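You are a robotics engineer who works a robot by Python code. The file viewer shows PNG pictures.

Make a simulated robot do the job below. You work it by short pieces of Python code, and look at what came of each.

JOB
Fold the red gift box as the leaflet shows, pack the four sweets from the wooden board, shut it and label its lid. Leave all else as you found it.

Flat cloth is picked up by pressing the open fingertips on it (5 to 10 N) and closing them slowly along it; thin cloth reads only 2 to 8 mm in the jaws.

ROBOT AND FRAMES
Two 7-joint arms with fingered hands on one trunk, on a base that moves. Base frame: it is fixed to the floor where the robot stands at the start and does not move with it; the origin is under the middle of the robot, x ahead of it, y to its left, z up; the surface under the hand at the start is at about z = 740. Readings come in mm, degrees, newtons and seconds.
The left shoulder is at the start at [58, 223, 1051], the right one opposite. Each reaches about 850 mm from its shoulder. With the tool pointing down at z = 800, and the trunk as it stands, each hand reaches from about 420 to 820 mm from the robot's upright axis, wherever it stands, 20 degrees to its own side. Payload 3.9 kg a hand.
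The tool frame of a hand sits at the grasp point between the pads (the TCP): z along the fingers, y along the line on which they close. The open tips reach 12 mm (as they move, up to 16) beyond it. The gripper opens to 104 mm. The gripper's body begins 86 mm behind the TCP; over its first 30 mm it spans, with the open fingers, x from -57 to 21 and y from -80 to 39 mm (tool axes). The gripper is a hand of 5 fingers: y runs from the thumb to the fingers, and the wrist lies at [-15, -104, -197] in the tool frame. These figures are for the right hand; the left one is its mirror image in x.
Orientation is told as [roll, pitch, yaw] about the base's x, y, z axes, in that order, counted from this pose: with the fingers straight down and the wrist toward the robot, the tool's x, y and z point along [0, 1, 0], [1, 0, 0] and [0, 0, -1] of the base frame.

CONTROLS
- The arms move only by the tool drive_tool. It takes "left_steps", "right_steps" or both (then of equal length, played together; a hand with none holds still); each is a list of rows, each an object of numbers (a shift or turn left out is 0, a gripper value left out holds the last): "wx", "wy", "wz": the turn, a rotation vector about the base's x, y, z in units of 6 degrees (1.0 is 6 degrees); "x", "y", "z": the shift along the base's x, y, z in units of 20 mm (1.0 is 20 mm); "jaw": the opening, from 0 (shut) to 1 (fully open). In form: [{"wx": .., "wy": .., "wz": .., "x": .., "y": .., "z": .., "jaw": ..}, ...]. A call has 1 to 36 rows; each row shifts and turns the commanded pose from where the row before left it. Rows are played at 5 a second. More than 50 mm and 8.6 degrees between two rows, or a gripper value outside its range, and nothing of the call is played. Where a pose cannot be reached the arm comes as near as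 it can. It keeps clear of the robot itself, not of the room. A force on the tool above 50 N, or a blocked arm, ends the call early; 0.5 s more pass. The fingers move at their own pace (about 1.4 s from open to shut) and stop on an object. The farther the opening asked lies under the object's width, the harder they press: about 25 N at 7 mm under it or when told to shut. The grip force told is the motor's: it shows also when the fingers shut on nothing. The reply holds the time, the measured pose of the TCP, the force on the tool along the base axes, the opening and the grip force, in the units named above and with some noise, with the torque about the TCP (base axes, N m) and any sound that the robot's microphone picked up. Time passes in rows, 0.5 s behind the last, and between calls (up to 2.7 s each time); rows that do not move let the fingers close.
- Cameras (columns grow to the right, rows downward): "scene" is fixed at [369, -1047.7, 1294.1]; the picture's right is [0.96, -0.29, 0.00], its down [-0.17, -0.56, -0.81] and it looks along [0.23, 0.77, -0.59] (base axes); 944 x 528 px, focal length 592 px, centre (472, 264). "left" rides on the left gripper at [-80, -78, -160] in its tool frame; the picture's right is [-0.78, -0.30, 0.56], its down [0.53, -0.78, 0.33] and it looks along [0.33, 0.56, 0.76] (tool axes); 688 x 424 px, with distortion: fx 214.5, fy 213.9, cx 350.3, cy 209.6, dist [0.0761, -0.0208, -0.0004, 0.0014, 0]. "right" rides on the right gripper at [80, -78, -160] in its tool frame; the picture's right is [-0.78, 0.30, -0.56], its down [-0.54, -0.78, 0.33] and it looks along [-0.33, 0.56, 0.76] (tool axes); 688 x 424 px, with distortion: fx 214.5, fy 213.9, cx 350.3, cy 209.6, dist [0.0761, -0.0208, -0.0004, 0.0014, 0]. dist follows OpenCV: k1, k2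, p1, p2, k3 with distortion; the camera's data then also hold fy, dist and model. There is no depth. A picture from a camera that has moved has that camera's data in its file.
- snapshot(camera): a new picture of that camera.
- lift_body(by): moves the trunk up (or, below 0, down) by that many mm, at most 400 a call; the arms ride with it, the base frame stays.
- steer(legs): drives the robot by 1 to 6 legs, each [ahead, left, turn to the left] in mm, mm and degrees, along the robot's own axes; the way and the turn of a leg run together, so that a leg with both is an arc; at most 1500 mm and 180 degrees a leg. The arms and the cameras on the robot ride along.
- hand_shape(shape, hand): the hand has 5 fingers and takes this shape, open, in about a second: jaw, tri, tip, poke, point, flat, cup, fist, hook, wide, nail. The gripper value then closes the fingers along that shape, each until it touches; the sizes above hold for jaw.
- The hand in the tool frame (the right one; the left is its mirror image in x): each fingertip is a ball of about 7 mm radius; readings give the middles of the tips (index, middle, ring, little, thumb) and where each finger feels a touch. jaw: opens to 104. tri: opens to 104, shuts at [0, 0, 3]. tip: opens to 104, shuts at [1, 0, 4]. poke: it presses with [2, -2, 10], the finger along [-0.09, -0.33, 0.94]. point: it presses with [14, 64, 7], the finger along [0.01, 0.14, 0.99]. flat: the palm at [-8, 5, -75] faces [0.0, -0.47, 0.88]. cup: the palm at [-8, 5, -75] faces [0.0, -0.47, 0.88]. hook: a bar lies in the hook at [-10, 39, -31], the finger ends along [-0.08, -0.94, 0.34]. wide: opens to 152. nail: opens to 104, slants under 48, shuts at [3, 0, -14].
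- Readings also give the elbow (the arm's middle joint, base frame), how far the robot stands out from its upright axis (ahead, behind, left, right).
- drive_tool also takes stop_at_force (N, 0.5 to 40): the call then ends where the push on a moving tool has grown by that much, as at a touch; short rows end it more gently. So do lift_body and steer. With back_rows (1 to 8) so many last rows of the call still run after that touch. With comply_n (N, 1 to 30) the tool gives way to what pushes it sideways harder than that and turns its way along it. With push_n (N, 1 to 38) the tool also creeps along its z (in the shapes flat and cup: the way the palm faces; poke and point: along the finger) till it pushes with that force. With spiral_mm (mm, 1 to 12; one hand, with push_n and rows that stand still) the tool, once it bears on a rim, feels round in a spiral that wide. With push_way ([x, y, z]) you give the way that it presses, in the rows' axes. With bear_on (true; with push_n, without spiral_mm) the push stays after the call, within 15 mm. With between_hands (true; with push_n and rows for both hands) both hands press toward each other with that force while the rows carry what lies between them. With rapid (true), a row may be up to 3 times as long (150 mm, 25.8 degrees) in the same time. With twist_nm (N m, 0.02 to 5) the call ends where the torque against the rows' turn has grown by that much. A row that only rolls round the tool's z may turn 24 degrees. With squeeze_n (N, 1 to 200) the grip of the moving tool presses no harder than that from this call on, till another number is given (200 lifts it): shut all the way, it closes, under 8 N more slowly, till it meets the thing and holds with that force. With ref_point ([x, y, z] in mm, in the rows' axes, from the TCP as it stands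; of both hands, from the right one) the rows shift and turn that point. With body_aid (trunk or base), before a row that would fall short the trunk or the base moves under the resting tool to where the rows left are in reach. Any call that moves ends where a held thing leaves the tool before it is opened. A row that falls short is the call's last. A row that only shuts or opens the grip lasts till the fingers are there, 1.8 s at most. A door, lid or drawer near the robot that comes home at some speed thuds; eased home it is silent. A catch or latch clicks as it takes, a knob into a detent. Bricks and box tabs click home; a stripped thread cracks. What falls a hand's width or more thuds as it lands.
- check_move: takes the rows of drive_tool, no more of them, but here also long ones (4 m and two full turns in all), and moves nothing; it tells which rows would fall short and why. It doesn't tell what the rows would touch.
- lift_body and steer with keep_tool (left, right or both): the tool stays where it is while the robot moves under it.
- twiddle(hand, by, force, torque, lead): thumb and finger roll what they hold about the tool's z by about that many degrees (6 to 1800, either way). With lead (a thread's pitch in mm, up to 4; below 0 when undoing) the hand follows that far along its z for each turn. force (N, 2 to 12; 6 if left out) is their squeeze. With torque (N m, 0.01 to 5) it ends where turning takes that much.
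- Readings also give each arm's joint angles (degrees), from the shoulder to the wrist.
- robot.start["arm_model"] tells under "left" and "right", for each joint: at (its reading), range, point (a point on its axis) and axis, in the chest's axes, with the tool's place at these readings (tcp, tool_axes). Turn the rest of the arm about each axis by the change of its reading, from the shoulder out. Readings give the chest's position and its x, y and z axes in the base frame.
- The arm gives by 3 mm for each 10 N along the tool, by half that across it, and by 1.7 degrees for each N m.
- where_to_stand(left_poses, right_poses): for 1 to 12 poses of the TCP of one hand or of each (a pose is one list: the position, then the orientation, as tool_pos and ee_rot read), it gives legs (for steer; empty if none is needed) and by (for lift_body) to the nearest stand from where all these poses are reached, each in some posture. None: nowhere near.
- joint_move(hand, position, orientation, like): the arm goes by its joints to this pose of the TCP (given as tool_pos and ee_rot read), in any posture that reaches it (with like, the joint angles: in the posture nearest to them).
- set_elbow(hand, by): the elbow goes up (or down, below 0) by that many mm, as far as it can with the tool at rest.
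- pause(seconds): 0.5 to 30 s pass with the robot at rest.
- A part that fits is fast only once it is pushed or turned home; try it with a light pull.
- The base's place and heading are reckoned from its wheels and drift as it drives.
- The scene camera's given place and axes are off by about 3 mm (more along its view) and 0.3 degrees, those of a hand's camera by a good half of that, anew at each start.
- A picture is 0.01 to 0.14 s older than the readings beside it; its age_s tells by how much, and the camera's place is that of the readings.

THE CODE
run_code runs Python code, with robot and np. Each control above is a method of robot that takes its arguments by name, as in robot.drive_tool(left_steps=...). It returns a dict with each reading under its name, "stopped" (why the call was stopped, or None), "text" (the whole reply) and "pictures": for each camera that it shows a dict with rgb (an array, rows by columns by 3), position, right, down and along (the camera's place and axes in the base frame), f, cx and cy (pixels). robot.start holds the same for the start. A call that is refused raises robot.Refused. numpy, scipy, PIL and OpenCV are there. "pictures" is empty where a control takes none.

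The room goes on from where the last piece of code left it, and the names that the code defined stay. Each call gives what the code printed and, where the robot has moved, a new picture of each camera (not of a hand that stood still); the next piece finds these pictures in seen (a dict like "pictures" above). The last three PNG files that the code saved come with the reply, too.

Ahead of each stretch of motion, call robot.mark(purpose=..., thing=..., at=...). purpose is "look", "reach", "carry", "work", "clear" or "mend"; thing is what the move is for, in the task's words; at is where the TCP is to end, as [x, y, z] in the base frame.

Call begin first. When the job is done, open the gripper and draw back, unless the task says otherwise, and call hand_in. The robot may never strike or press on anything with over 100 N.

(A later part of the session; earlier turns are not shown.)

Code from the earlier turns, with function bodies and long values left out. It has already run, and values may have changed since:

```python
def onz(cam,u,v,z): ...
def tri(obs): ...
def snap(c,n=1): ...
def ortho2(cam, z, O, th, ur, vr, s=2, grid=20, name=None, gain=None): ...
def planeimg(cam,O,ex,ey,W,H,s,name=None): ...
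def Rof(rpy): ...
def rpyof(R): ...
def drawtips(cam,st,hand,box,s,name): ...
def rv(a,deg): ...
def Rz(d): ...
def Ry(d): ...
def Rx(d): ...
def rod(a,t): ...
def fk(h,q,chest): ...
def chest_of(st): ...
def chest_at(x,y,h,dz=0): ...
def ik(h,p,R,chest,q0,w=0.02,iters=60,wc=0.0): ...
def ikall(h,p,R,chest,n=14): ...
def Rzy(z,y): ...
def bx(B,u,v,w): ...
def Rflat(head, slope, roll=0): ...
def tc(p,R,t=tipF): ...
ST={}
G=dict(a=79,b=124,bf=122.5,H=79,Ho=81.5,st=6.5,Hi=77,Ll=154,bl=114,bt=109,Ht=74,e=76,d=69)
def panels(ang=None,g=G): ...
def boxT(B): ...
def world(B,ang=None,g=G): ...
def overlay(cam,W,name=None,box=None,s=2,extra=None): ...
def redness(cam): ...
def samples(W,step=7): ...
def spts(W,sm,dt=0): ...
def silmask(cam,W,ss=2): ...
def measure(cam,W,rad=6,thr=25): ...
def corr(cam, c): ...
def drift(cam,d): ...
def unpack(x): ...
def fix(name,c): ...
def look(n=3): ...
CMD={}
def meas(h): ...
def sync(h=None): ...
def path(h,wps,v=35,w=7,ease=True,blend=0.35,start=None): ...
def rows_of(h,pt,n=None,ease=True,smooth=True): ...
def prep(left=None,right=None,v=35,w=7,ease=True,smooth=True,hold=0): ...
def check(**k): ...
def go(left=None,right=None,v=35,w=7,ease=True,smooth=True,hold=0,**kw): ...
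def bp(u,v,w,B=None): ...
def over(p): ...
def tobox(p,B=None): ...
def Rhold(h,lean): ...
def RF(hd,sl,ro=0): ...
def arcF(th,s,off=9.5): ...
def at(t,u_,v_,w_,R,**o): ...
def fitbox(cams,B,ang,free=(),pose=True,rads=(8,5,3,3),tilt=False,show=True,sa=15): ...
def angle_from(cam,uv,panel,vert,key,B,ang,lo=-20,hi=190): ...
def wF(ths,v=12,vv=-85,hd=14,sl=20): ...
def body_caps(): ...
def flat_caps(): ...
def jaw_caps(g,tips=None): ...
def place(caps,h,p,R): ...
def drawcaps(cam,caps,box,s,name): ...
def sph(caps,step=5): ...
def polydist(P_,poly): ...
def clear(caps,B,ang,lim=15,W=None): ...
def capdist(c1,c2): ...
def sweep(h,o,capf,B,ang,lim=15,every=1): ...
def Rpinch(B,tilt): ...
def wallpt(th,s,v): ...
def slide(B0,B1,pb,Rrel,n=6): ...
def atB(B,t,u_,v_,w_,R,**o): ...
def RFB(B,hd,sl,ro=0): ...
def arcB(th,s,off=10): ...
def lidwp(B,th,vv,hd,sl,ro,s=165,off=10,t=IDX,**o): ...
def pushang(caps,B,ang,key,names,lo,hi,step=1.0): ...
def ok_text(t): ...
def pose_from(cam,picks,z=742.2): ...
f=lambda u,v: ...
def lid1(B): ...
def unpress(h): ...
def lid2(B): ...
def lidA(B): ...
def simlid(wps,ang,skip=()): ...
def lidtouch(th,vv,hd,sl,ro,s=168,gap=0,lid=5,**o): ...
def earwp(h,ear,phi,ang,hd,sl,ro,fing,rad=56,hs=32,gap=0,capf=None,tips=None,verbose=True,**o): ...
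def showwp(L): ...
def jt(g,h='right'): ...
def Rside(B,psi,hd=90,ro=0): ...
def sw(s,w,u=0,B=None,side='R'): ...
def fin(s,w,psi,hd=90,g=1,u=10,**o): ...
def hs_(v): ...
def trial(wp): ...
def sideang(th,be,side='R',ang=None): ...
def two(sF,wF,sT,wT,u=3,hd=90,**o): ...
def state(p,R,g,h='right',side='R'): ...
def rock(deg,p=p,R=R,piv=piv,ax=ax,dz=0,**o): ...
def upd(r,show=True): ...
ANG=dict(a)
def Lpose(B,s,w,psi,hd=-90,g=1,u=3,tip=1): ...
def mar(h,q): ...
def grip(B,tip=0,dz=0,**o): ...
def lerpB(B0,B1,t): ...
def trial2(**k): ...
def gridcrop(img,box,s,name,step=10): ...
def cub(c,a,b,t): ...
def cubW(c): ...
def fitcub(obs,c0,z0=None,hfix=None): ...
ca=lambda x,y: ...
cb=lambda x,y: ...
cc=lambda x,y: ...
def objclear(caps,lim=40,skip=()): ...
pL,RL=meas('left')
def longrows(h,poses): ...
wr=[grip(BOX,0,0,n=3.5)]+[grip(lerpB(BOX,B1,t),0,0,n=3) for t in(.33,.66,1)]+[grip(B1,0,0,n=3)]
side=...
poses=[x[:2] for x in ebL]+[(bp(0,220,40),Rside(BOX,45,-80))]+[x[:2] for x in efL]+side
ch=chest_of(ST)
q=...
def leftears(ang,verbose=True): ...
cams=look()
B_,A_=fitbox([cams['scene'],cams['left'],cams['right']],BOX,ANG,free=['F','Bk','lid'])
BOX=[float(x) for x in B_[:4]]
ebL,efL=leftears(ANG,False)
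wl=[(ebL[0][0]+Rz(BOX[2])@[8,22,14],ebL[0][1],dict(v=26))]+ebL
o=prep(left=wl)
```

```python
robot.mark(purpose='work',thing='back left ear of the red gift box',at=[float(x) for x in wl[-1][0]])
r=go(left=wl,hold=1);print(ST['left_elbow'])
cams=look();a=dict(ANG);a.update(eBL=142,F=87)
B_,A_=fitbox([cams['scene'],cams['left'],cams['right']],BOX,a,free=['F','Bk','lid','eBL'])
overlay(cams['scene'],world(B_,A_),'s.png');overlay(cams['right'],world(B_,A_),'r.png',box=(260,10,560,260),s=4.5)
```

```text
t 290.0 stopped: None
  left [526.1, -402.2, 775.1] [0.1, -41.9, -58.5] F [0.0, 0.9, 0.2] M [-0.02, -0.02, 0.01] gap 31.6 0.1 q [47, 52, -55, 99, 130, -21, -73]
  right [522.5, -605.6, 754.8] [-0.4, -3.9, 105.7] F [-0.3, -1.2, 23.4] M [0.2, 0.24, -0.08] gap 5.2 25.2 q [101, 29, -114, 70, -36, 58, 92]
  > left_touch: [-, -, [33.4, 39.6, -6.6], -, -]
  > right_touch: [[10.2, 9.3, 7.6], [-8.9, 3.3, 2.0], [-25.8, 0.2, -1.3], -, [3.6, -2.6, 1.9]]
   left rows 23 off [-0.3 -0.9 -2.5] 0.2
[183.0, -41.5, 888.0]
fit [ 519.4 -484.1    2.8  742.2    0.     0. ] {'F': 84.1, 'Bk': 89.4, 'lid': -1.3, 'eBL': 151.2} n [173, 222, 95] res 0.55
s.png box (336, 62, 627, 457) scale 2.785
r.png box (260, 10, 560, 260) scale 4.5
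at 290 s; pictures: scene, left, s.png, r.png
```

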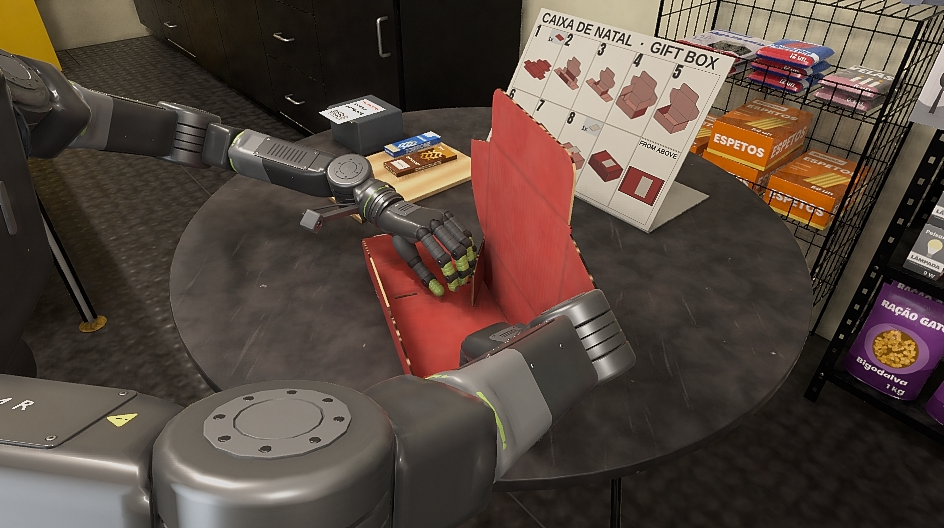

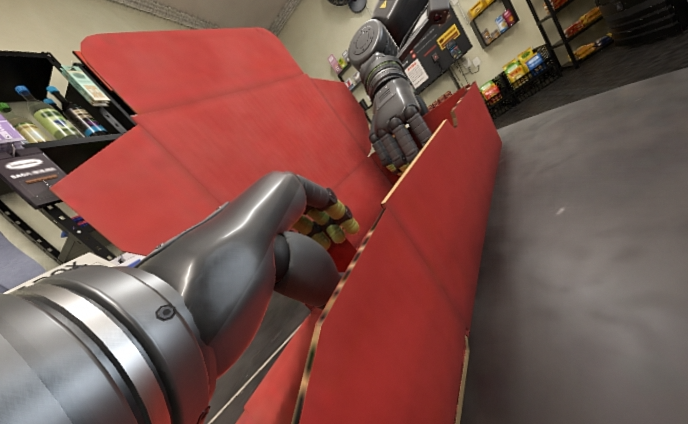

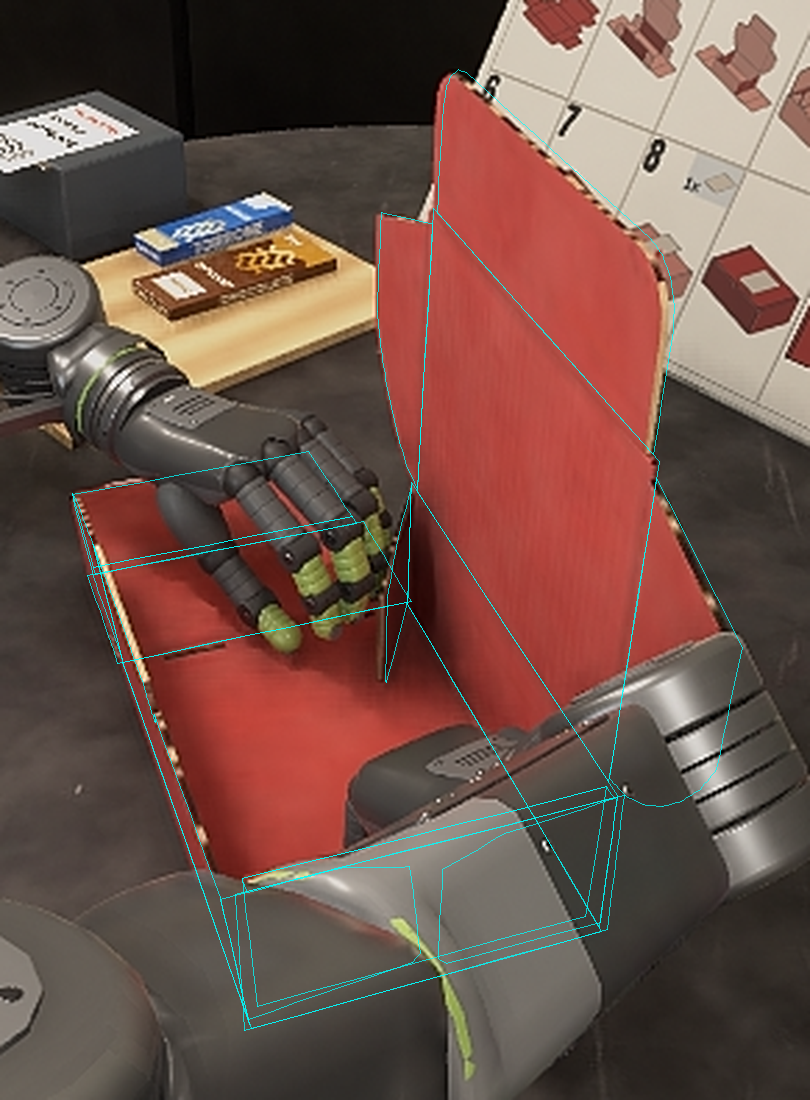

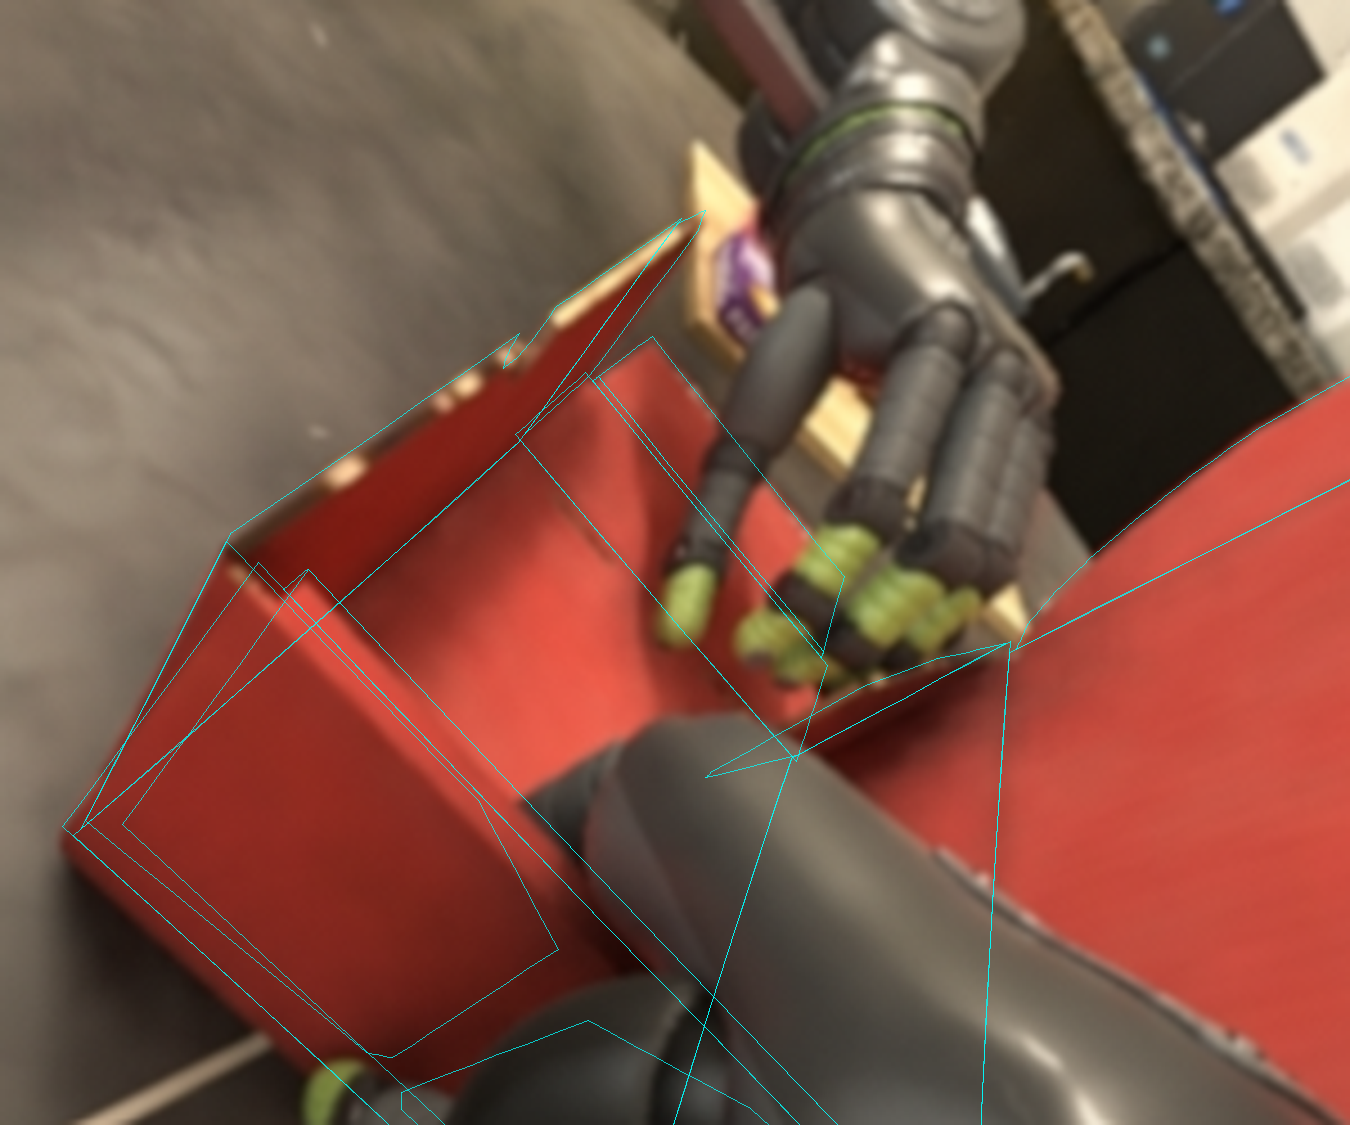

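```python
BOX=[518.8,-483.7,2.7,742.2];ANG.update(F=85.5,Bk=87.5,lid=1.5,eBL=82)
ebL,efL=leftears(ANG,False);tL=jt(.3,'left')[1]
wl=[atB(BOX,tL,18,125,52,RFB(BOX,-68,-14),v=20),atB(BOX,tL,-5,190,56,RFB(BOX,-76,-13),v=30),atB(BOX,tL,-60,226,58,RFB(BOX,-82,-13),v=32),atB(BOX,tL,-135,222,56,RFB(BOX,-86,-14),v=30),(efL[0][0]+Rz(BOX[2])@[-2,18,0],efL[0][1],dict(v=22))]+efL[1:]
print(trial2(left=wl));o=prep(left=wl);sweep('left',o,jaw_caps,BOX,ANG,lim=16,every=1)
print([objclear(place(jaw_caps(.3),'left',p,R),32) for p,R in zip(o['left'][1],o['left'][2].as_matrix())])
```

```text
29 rows: every row is in reach
0 [11, 82, 35] {'floor': (7, 'T'), 'eBL': (8, 'Tb'), 'table': (10, 'T')}
1 [9, 93, 36] {'floor': (8, 'T'), 'eBL': (3, 'L'), 'oL': (14, 'T'), 'table': (11, 'T')}
2 [6, 110, 37] {'floor': (10, 'T'), 'eBL': (-9, 'L'), 'oL': (10, 'T'), 'table': (13, 'T')}
3 [2, 130, 39] {'eBL': (-10, 'R'), 'oL': (12, 'T'), 'table': (15, 'T')}
4 [-4, 154, 41] {'eBL': (-2, 'M'), 'oL': (13, 'T')}
5 [-13, 181, 42] {'oL': (15, 'T')}
6 [-25, 206, 44] {}
7 [-48, 226, 45] {}
8 [-74, 240, 46] {'eFL': (15, 'I')}
9 [-102, 243, 45] {}
10 [-129, 240, 44] {}
11 [-145, 229, 42] {}
12 [-148, 211, 39] {'eFL': (15, 'L'), 'table': (15, 'T')}
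13 [-146, 194, 37] {'eFL': (10, 'L'), 'table': (12, 'T')}
14 [-138, 189, 36] {'eFL': (2, 'L'), 'table': (12, 'T')}
15 [-128, 186, 35] {'eFL': (-9, 'L'), 'table': (11, 'T')}
16 [-117, 183, 35] {'eFL': (-5, 'R'), 'table': (11, 'T')}
17 [-106, 181, 35] {'eFL': (-5, 'R'), 'table': (10, 'T')}
18 [-95, 179, 34] {'eFL': (-10, 'M'), 'oL': (12, 'T'), 'table': (10, 'T')}
19 [-83, 176, 34] {'eFL': (-6, 'T'), 'oL': (7, 'T'), 'sL': (12, 'T'), 'iL': (15, 'T'), 'table': (10, 'T')}
20 [-72, 173, 35] {'eFL': (-6, 'I'), 'oL': (8, 'T'), 'sL': (12, 'T'), 'iL': (16, 'T'), 'table': (11, 'T')}
21 [-61, 170, 35] {'eFL': (4, 'I'), 'oL': (8, 'T'), 'sL': (15, 'T'), 'table': (11, 'T')}
22 [-53, 163, 36] {'eFL': (11, 'I'), 'oL': (9, 'T'), 'table': (12, 'T')}
23 [-47, 153, 36] {'eFL': (16, 'I'), 'eBL': (6, 'L'), 'oL': (9, 'T'), 'table': (12, 'T')}
24 [-42, 143, 37] {'eBL': (1, 'L'), 'oL': (9, 'T'), 'table': (12, 'T')}
25 [-37, 133, 37] {'eBL': (8, 'L'), 'oL': (9, 'T'), 'table': (12, 'T')}
26 [-35, 123, 37] {'floor': (14, 'T'), 'oL': (10, 'T'), 'table': (13, 'T')}
27 [-34, 113, 37] {'floor': (10, 'T'), 'oL': (10, 'T'), 'table': (13, 'T')}
28 [-34, 104, 37] {'floor': (10, 'T'), 'eBL': (13, 'palm'), 'oL': (10, 'T'), 'table': (13, 'T')}
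29 [-34, 98, 37] {'floor': (10, 'T'), 'eBL': (11, 'palm'), 'oL': (12, 'T'), 'table': (13, 'T')}
[{}, {}, {}, {}, {}, {}, {}, {}, {}, {}, {}, {}, {}, {}, {}, {}, {}, {}, {}, {}, {}, {}, {}, {}, {}, {}, {}, {}, {}, {}]
at 290 s; pictures: scene
```

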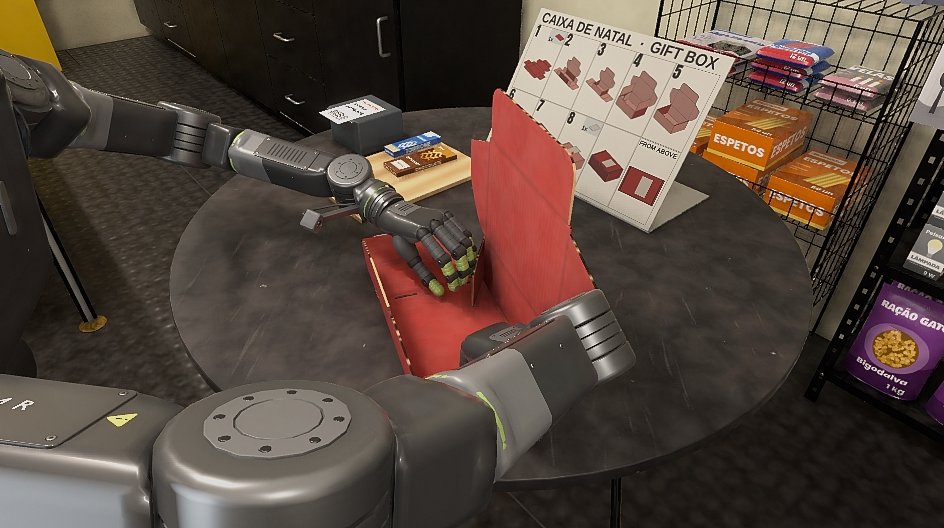

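```python
up=lambda L,dz:[(p+np.array([0,0,dz]),R,o) for p,R,o in L]
w1=up(wl[:5],1.5);w2=up(wl[5:],1.5)
robot.mark(purpose='reach',thing='front left ear of the red gift box',at=[float(x) for x in w1[-1][0]])
r=go(left=w1);print(ST['left_elbow'])
if not r['stopped'] and ST['left_elbow'][2]>845 and 'out of reach' not in r['text']:
    robot.mark(purpose='work',thing='front left ear of the red gift box',at=[float(x) for x in w2[-1][0]])
    r=go(left=w2,hold=1);print(ST['left_elbow'])
cams=look();a=dict(ANG);a.update(eFL=147)
B_,A_=fitbox([cams['scene'],cams['left'],cams['right']],BOX,a,free=['F','Bk','lid','eFL'])
overlay(cams['scene'],world(B_,A_),'s.png');overlay(cams['right'],world(B_,A_),'r.png',box=(260,10,560,260),s=4.5)
```

```text
t 293.4 stopped: None
  left [358.6, -300.4, 780.0] [0.3, -42.1, -83.1] F [-0.1, 0.4, -0.5] M [0.01, 0.01, 0.02] gap 31.5 0.1 q [10, 64, -16, 106, 141, -61, -91]
  right [522.4, -605.5, 754.8] [-0.6, -3.9, 105.6] F [1.2, -1.1, 24.2] M [0.18, 0.25, -0.06] gap 5.2 25.2 q [101, 29, -114, 70, -36, 58, 92]
  > right_touch: [[9.2, 11.1, 8.1], [-9.1, 3.8, 2.1], [-26.6, 0.1, -1.4], -, [4.2, -3.0, 1.6]]
   left rows 14 off [-1.7 -1.  -0.8] 0.5
[65.1, 0.2, 901.5]
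t 297.2 stopped: None
  left [481.8, -387.1, 779.5] [0.1, -42.1, -111.3] F [0.5, 0.8, 0.5] M [0.01, 0.0, 0.01] gap 29.9 0.1 q [58, 29, -40, 58, 125, -98, -91]
  right [522.6, -605.6, 754.7] [-0.3, -4.0, 105.8] F [0.0, -0.4, 23.9] M [0.19, 0.27, -0.03] gap 5.2 25.3 q [101, 29, -114, 70, -36, 58, 92]
  > left_touch: [[-9.9, 24.1, 12.5], -, -, -, -]
  > right_touch: [[9.5, 10.0, 7.9], [-8.5, 3.8, 2.1], [-25.7, 1.0, -0.8], -, [3.8, -3.2, 1.2]]
   left rows 18 off [ 1.3  0.  -1.8] 0.1
[272.7, -144.4, 868.3]
fit [ 518.5 -488.2    2.5  742.2    0.     0. ] {'F': 85.5, 'Bk': 89.9, 'lid': -0.9, 'eFL': 147.1} n [164, 42, 117] res 0.47
s.png box (337, 63, 625, 459) scale 2.778
r.png box (260, 10, 560, 260) scale 4.5
at 297 s; pictures: scene, left, s.png, r.png
```

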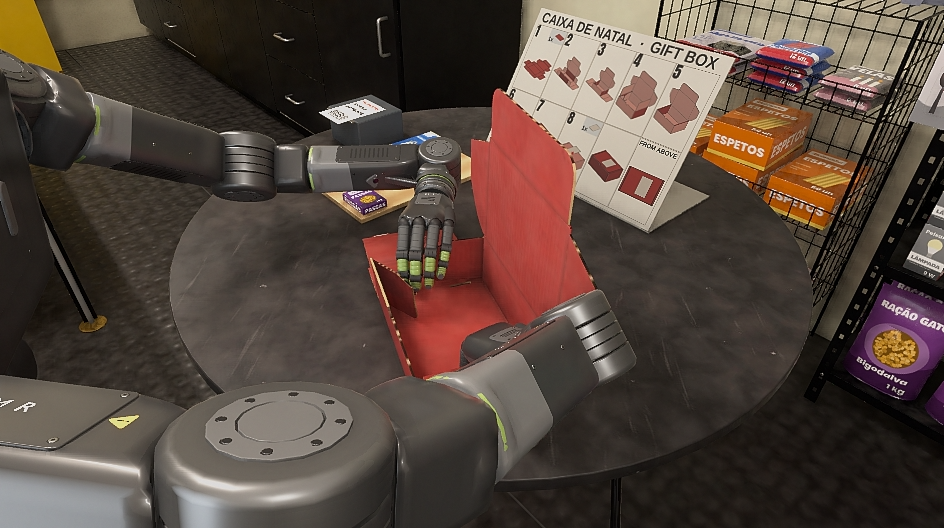

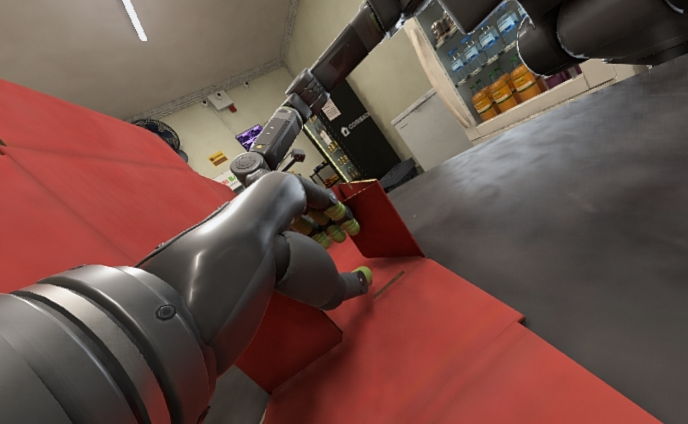

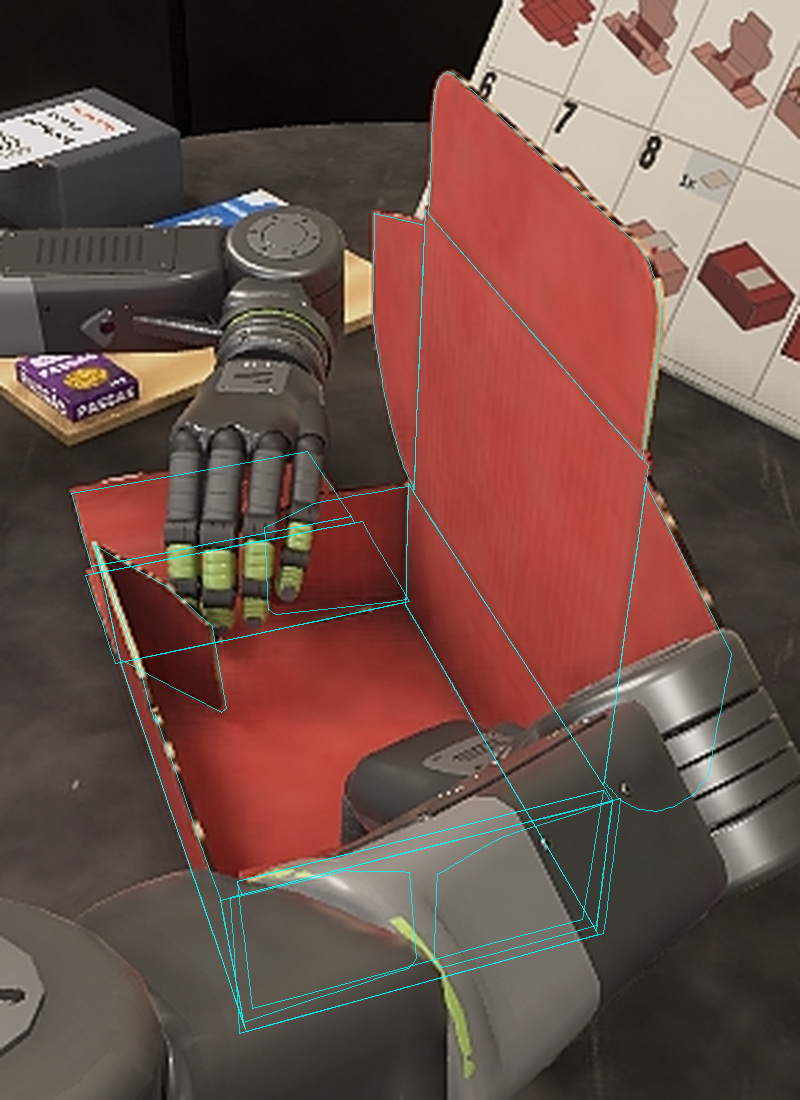

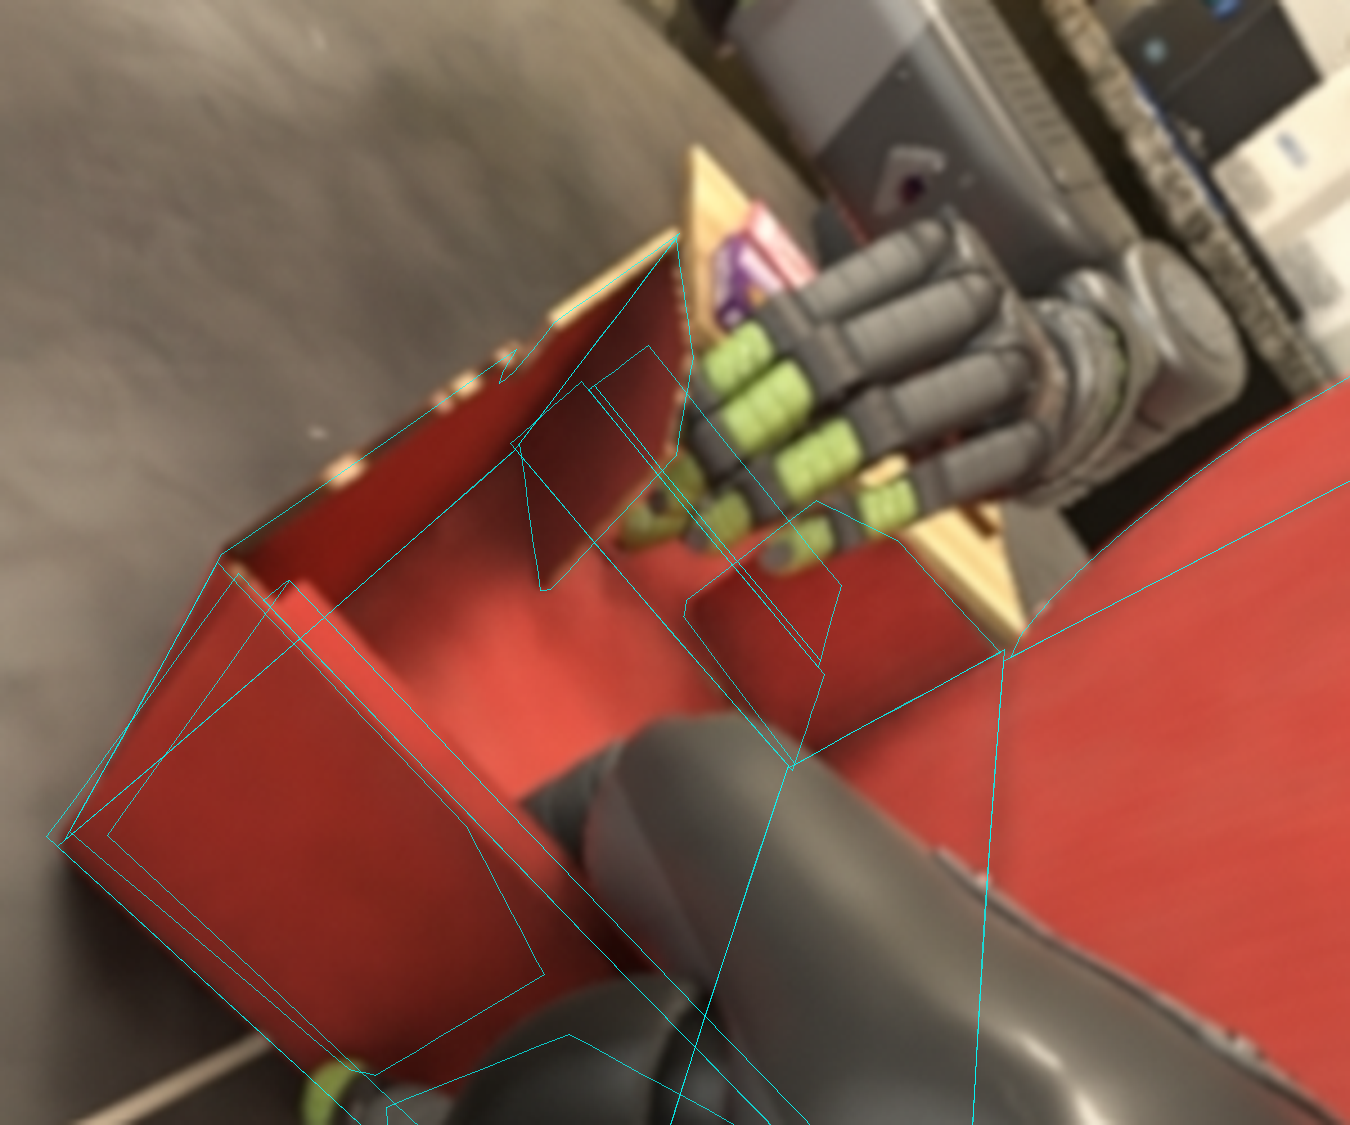

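```python
BOX=[518.7,-484.2,2.6,742.2];ANG.update(F=86,Bk=88,lid=1,eBL=82,eFL=82)
pr,Rr_=meas('right');GR=(tobox(pr,BOX),Rz(-BOX[2])@Rr_);print(GR[0],np.round(rpyof(GR[1]),1),ST['right_fingertips'])
def grip(B,tip=0,dz=0,yaw=0,**o):
    piv=np.array([0,-G['b']-1.5,-3.]);Q=Rx(tip)
    return (bp(*(piv+Q@(GR[0]-piv)+[0,0,dz]),B),Rz(B[2])@Q@Rz(yaw)@GR[1],o)
def tipB(B,tip,h):
    piv=np.array([0,-G['b']-1.5,-2.]);c=Rz(B[2])@(piv-Rx(tip)@piv)
    return [B[0]+c[0],B[1]+c[1],B[2],B[3]+c[2]+h,tip,0]
def LP(s,w,psi,g,hd=-90,u=3,B=None,**o): return (*Lpose(B or BOX,s,w,psi,hd,g,u),dict(o,jaw=g))
print(tobox(CMD['left'][0]+CMD['left'][1]@tL,BOX))
wl=[LP(-2,56,42,.3,-108,-40,n=2.2),LP(60,58,40,.3,-96,-28,n=2.3),LP(150,52,31,.3,-82,-12,n=2.7),LP(200,44,27,.3,-76,0,n=2.2),LP(200,44,27,.3,-76,0,n=7)]
unpress('right');pc,Rc_=CMD['right']
wr=[(pc,Rc_,dict(n=5.5)),grip(BOX,0,0,-4,n=3),grip(BOX,8,12,-6,n=3),grip(BOX,16,68,-6,n=4.9)]
print(trial2(left=wl,right=wr));o=prep(left=wl,right=wr)
for i in range(len(o['left'][1])):
    cp=place(jaw_caps(.3),'left',o['left'][1][i],o['left'][2][i].as_matrix());print(i,tobox(o['left'][1][i],BOX).round(),round(o['right'][1][i][2]),clear(cp,BOX,ANG,14),objclear(cp,45))
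for tip,h in((3,10),(6,30),(9,50),(12,68)): print(tip,h,clear(cp,tipB(BOX,tip,h),ANG,30))
```

```text
[  -1.61108154 -121.45194283   11.7       ] [ -0.3  -4.  103.2] [[9.4, 12.4, 4.1], [-10.3, 7.7, 2.6], [-28.1, 5.5, -0.8], [-42.9, 7.6, -12.4], [5.5, -7.2, 1.8]]
[-31.62300965  76.49318683  50.52019397]
18 rows: every row is in reach
0 [-34.  99.  38.] 743 {'floor': (11, 'T'), 'eFL': (-10, 'T'), 'eBL': (11, 'Tb'), 'oL': (13, 'T')} {}
1 [-37. 110.  40.] 743 {'floor': (13, 'T'), 'eFL': (-9, 'T'), 'oL': (12, 'T')} {}
2 [-40. 128.  42.] 743 {'eFL': (-2, 'I')} {}
3 [-43. 149.  44.] 743 {'eFL': (-10, 'M'), 'eBL': (4, 'L')} {}
4 [-41. 174.  45.] 743 {'eFL': (11, 'R')} {}
5 [-37. 201.  46.] 743 {} {}
6 [-34. 230.  46.] 743 {} {}
7 [-30. 262.  45.] 746 {} {'passas': (41, 'Tb')}
8 [-26. 291.  43.] 750 {} {'board': (35, 'T'), 'passas': (29, 'Tb')}
9 [-21. 315.  41.] 754 {} {'board': (19, 'T'), 'passas': (14, 'T')}
10 [-18. 333.  38.] 757 {} {'board': (11, 'T'), 'passas': (2, 'T')}
11 [-16. 340.  37.] 761 {} {'board': (10, 'T'), 'passas': (-4, 'T')}
12 [-16. 341.  37.] 766 {} {'board': (9, 'T'), 'passas': (-4, 'T')}
13 [-16. 341.  37.] 774 {} {'board': (9, 'T'), 'passas': (-4, 'T')}
14 [-16. 341.  37.] 784 {} {'board': (9, 'T'), 'passas': (-4, 'T')}
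15 [-16. 341.  37.] 795 {} {'board': (9, 'T'), 'passas': (-4, 'T')}
16 [-16. 341.  37.] 806 {} {'board': (9, 'T'), 'passas': (-4, 'T')}
17 [-16. 341.  37.] 816 {} {'board': (9, 'T'), 'passas': (-4, 'T')}
18 [-16. 341.  37.] 823 {} {'board': (9, 'T'), 'passas': (-4, 'T')}
3 10 {'iL': (27, 'I'), 'table': (18, 'T')}
6 30 {'iL': (18, 'Mp'), 'table': (18, 'T')}
9 50 {'iL': (26, 'Mp'), 'table': (18, 'T')}
12 68 {'table': (18, 'T')}
at 297 s; pictures: scene
```

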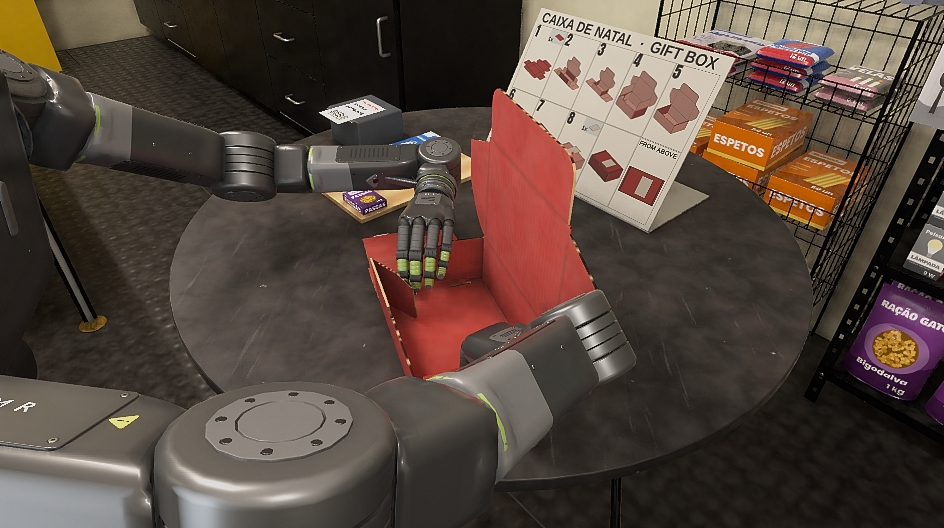

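```python
wl=[LP(-2,57,42,.3,-108,-43,n=2.2),LP(60,62,40,.3,-96,-32,n=2.3),LP(150,72,32,.3,-82,-12,n=2.7),LP(198,76,28,.3,-76,0,n=2.2),LP(198,76,28,.3,-76,0,n=7)]
CMD['right']=(pr-np.array([0,0,13.]),Rr_);pc,Rc_=CMD['right']
wr=[(pc,Rc_,dict(n=5.5)),grip(BOX,0,0,-4,n=3),grip(BOX,8,16,-6,n=3),grip(BOX,16,88,-6,n=4.9)]
t=trial2(left=wl,right=wr);print(t);o=prep(left=wl,right=wr)
print(min((v[0],k) for p,R in zip(o['left'][1],o['left'][2].as_matrix()) for k,v in objclear(place(jaw_caps(.3),'left',p,R),80).items()))
if 'every' in t:
    robot.mark(purpose='work',thing='red gift box',at=[float(x) for x in wr[-1][0]])
    r=go(left=wl,right=wr);print(ST['left_elbow'],ST['right_fingertips'])
    cams=look()
    B_,A_=fitbox([cams['scene'],cams['left'],cams['right']],tipB(BOX,12,88),ANG,free=['oL'],tilt=True,rads=(20,12,8,5,3,3))
    overlay(cams['scene'],world(B_,A_),'s.png');overlay(cams['left'],world(B_,A_),'l.png',box=(0,0,688,424),s=2)
```

```text
18 rows: every row is in reach
(27, 'passas')
t 302.0 stopped: None
  left [487.6, -146.8, 810.4] [-0.1, -27.9, -73.3] F [0.3, -0.7, -0.9] M [-0.01, 0.02, 0.05] gap 29.8 0.1 q [43, 62, -26, 73, 129, -80, -81]
  right [519.5, -611.4, 841.8] [-2.3, -18.9, 100.4] F [-0.1, 1.3, -1.9] M [-0.12, 0.03, 0.02] gap 4.8 26.0 q [103, 40, -105, 77, -27, 60, 92]
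  > right_touch: [[9.8, 8.9, 4.3], [-9.1, 4.9, 2.7], [-25.3, 2.2, -0.4], -, [3.6, -1.5, 0.6]]
   left rows 18 off [ 0.2 -0.9 -1.5] 0.1
   right rows 18 off [-3.3 -1.6 -1.1] 1.0
[146.6, -0.9, 927.8] [[9.3, 11.4, 5.0], [-10.1, 8.3, 3.0], [-27.2, 7.2, -1.2], [-42.9, 7.6, -12.4], [5.5, -7.2, 1.8]]
fit [ 524.  -486.7   -1.4  846.4    9.3    1.5] {'oL': 0.4} n [232, 234, 152] res 0.5
s.png box (343, 0, 656, 401) scale 2.743
l.png box (0, 0, 688, 424) scale 2
at 302 s; pictures: scene, right, left, s.png, l.png
```

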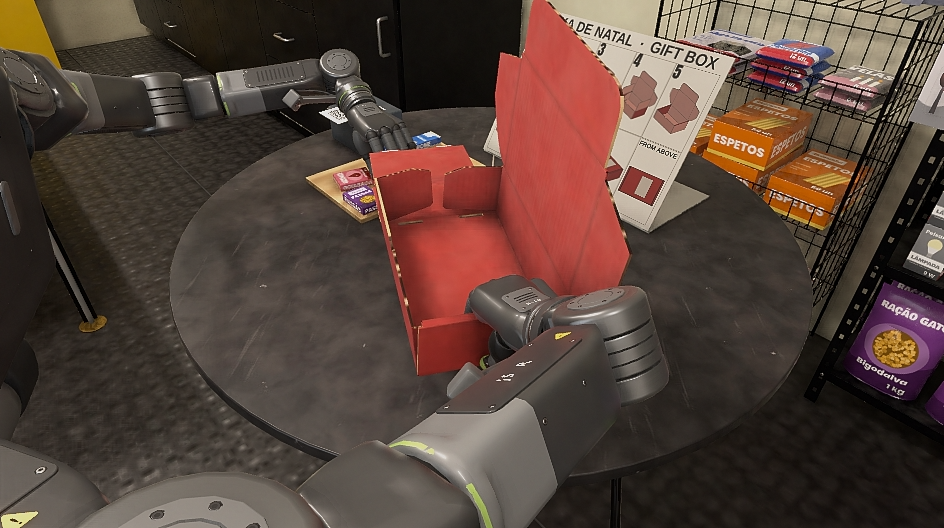

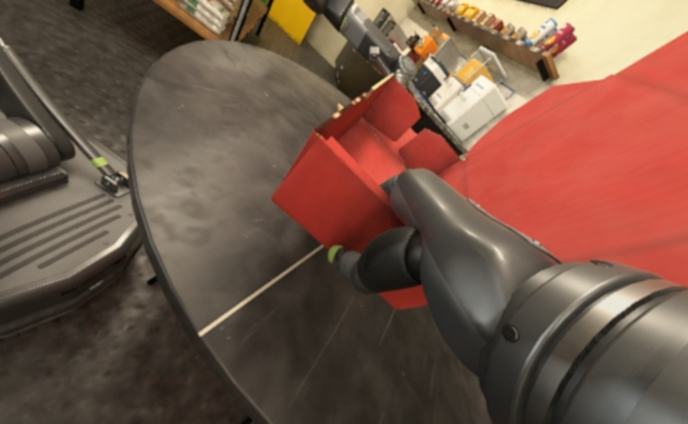

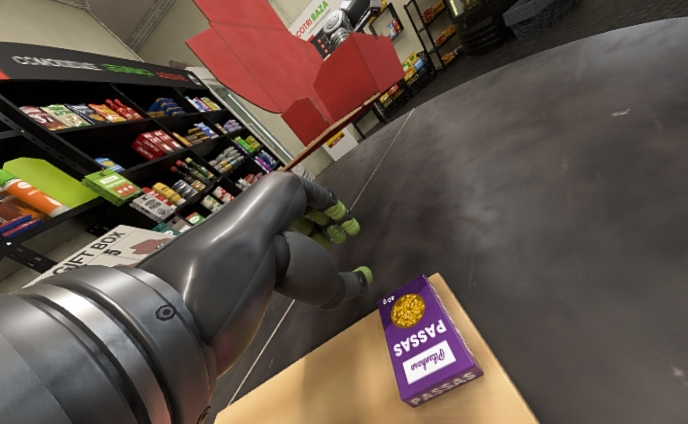

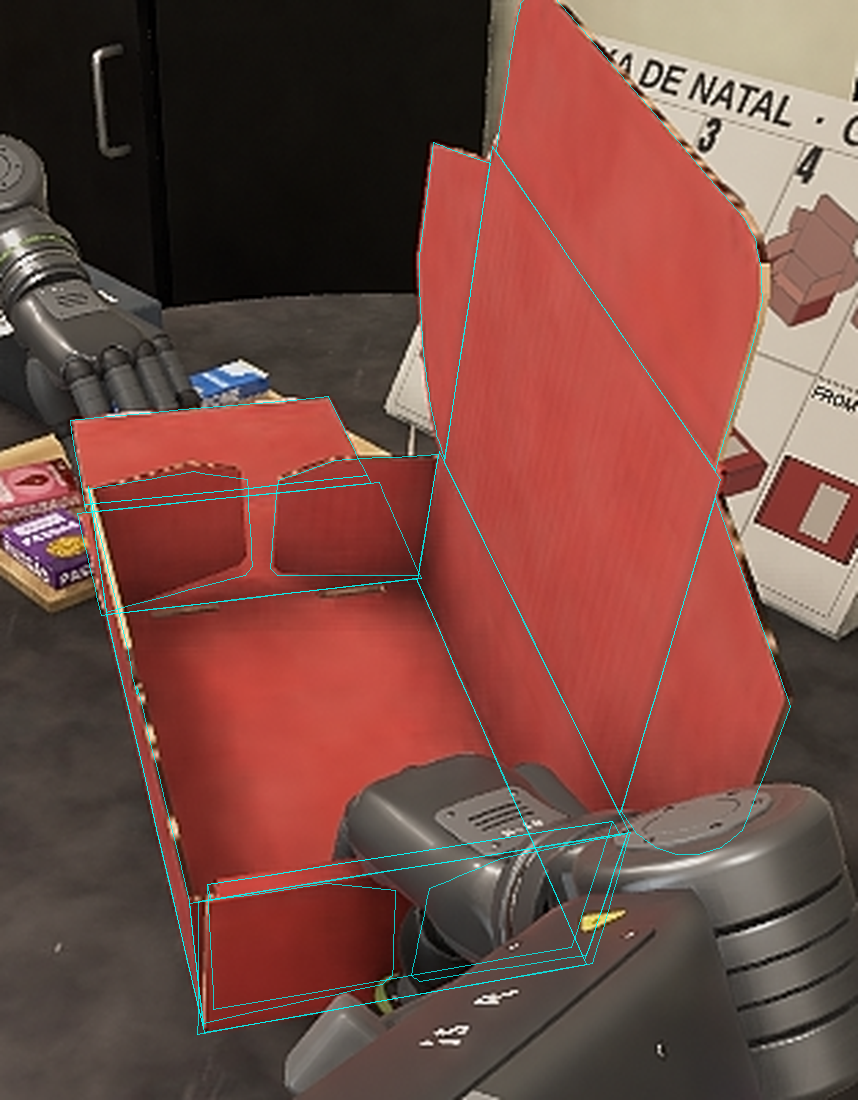

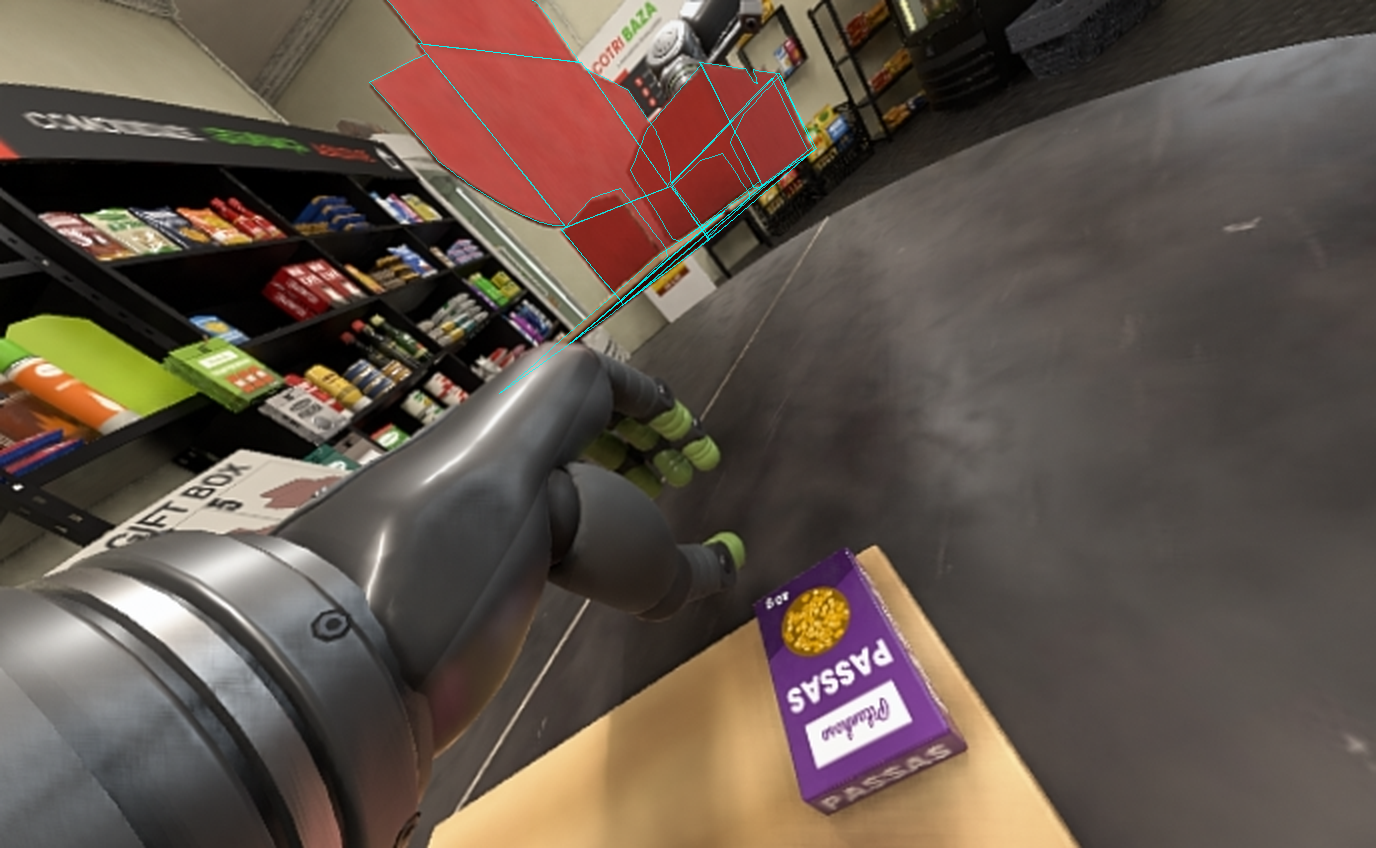

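```python
LPAS=cams['left'];Bair=list(B_)
c_=pr-Rz(5.5)@GR[0];B2=[c_[0],c_[1],5.5,742.2];print(B2)
wl=[LP(160,58,38,.3,-82,2,B=B2,n=2.5),LP(110,51,44,.3,-87,3,B=B2,n=2.2),LP(58,52,45,.3,-90,3,B=B2,n=2.8),LP(58,52,45,.3,-90,3,B=B2,n=5),LP(50,62,45,.35,-90,3,B=B2,n=5.5)]
wr=[grip(BOX,16,90,-2,n=4),grip(BOX,15,86,2,n=3),grip(BOX,4,30,2,n=4.5),grip(BOX,-3,4,2,n=3),grip(BOX,-5,-9,2,n=3.5)]
print(trial2(left=wl,right=wr));o=prep(left=wl,right=wr)
def panelstate(cp,Bi,side='L',top=120):
    P_,Rr,N=sph(cp,4)
    for th in np.arange(top,-1,-2.):
        a=sideang(min(th,90),max(th-90,0),side);W=world(Bi,a)
        for k in('i','o'):
            d=polydist(P_,W[k+side])-Rr-1.5;j=d.argmin()
            if d[j]<0:
                R_,t_=boxT(Bi);q=R_.T@(P_[j]-t_);return th,N[j],round(np.hypot(abs(q[1])-G['b'],q[2])),round(q[0])
    return clear(cp,Bi,ANG,40)
for i in range(len(o['left'][1])):
    pr_,Rr2=o['right'][1][i],o['right'][2][i].as_matrix();Rb=Rr2@GR[1].T;hd=np.degrees(np.arctan2(Rb[1,0],Rb[0,0]))+1.2;tip=np.degrees(np.arcsin(Rb[2,1]))
    cp=place(jaw_caps(.3),'left',o['left'][1][i],o['left'][2][i].as_matrix());out=[]
    for play in(-6,7):
        tt=max(tip+play,0);c_=pr_-Rz(hd)@Rx(tt)@(GR[0]+[0,0,.8]);Bi=[c_[0],c_[1],hd,max(c_[2],742.2),tt,0];out.append(panelstate(cp,Bi))
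    print(i,round(pr_[2]),round(tip),out,objclear(cp,35),clear(cp,B2,ANG,12,{}))
```

```text
[np.float64(512.5630115816688), np.float64(-484.552782504139), 5.5, 742.2]
19 rows: every row is in reach
0 843 16 [{'iL': (35, 'Mp')}, {}] {'passas': (27, 'T')} {}
1 843 16 [{'iL': (35, 'Mp')}, {}] {'passas': (23, 'T')} {}
2 844 16 [{'iL': (35, 'Mp'), 'table': (34, 'T')}, {'table': (34, 'T')}] {'board': (30, 'T'), 'passas': (23, 'T')} {}
3 844 16 [{'iL': (37, 'Mp'), 'table': (25, 'T')}, {'table': (25, 'T')}] {'board': (31, 'T'), 'passas': (24, 'T')} {}
4 844 16 [{'iL': (35, 'palm'), 'table': (19, 'T')}, {'table': (19, 'T')}] {'board': (33, 'Tb'), 'passas': (23, 'Tb')} {}
5 844 16 [{'iL': (28, 'palm'), 'table': (15, 'T')}, {'table': (15, 'T')}] {'passas': (34, 'Tb')} {}
6 843 16 [{'oL': (36, 'Mp'), 'sL': (35, 'Mp'), 'iL': (23, 'palm'), 'table': (14, 'T')}, {'table': (14, 'T')}] {'passas': (33, 'wrist'), 'goiabada': (32, 'wrist')} {'iL': (11, 'T')}
7 841 15 [{'oL': (26, 'Mp'), 'sL': (25, 'Mp'), 'iL': (15, 'palm'), 'table': (14, 'T')}, {'table': (14, 'T')}] {'passas': (30, 'wrist'), 'goiabada': (34, 'wrist')} {'iL': (11, 'T')}
8 834 14 [(np.float64(0.0), 'palm', 123, 5), {'table': (14, 'T')}] {'passas': (29, 'wrist')} {'iL': (11, 'T')}
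9 822 11 [(np.float64(14.0), 'palm', 121, 5), {'table': (14, 'T')}] {'passas': (29, 'wrist')} {'sL': (11, 'T'), 'iL': (11, 'T')}
10 810 9 [(np.float64(34.0), 'Mp', 68, 5), {'oL': (28, 'Mp'), 'sL': (28, 'Mp'), 'iL': (24, 'palm'), 'table': (14, 'T')}] {'passas': (29, 'wrist')} {'sL': (11, 'T'), 'iL': (11, 'T')}
11 797 6 [(np.float64(50.0), 'Mp', 81, 5), (np.float64(0.0), 'palm', 122, 5)] {'passas': (29, 'wrist')} {'sL': (11, 'T'), 'iL': (11, 'T')}
12 786 4 [(np.float64(56.0), 'Mp', 90, 5), (np.float64(18.0), 'Mp', 64, 5)] {'passas': (29, 'wrist')} {'sL': (11, 'T'), 'iL': (11, 'T')}
13 776 2 [(np.float64(60.0), 'Mp', 98, 5), (np.float64(36.0), 'Mp', 72, 5)] {'passas': (29, 'wrist')} {'sL': (11, 'T'), 'iL': (11, 'T')}
14 767 -1 [(np.float64(62.0), 'Mp', 105, 5), (np.float64(48.0), 'Mp', 83, 5)] {'passas': (31, 'wrist')} {}
15 760 -3 [(np.float64(66.0), 'Mp', 112, 5), (np.float64(58.0), 'Mp', 97, 5)] {'passas': (32, 'wrist')} {}
16 755 -4 [(np.float64(68.0), 'Mp', 117, 4), (np.float64(62.0), 'Mp', 104, 4)] {'passas': (33, 'wrist')} {}
17 751 -4 [(np.float64(68.0), 'Mp', 118, 4), (np.float64(64.0), 'Mp', 110, 4)] {'passas': (35, 'wrist')} {}
18 748 -5 [(np.float64(70.0), 'Mp', 118, 4), (np.float64(66.0), 'Mp', 114, 4)] {} {}
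19 745 -5 [(np.float64(70.0), 'Mp', 119, 4), (np.float64(68.0), 'Mp', 115, 4)] {} {}
at 302 s; pictures: scene
```

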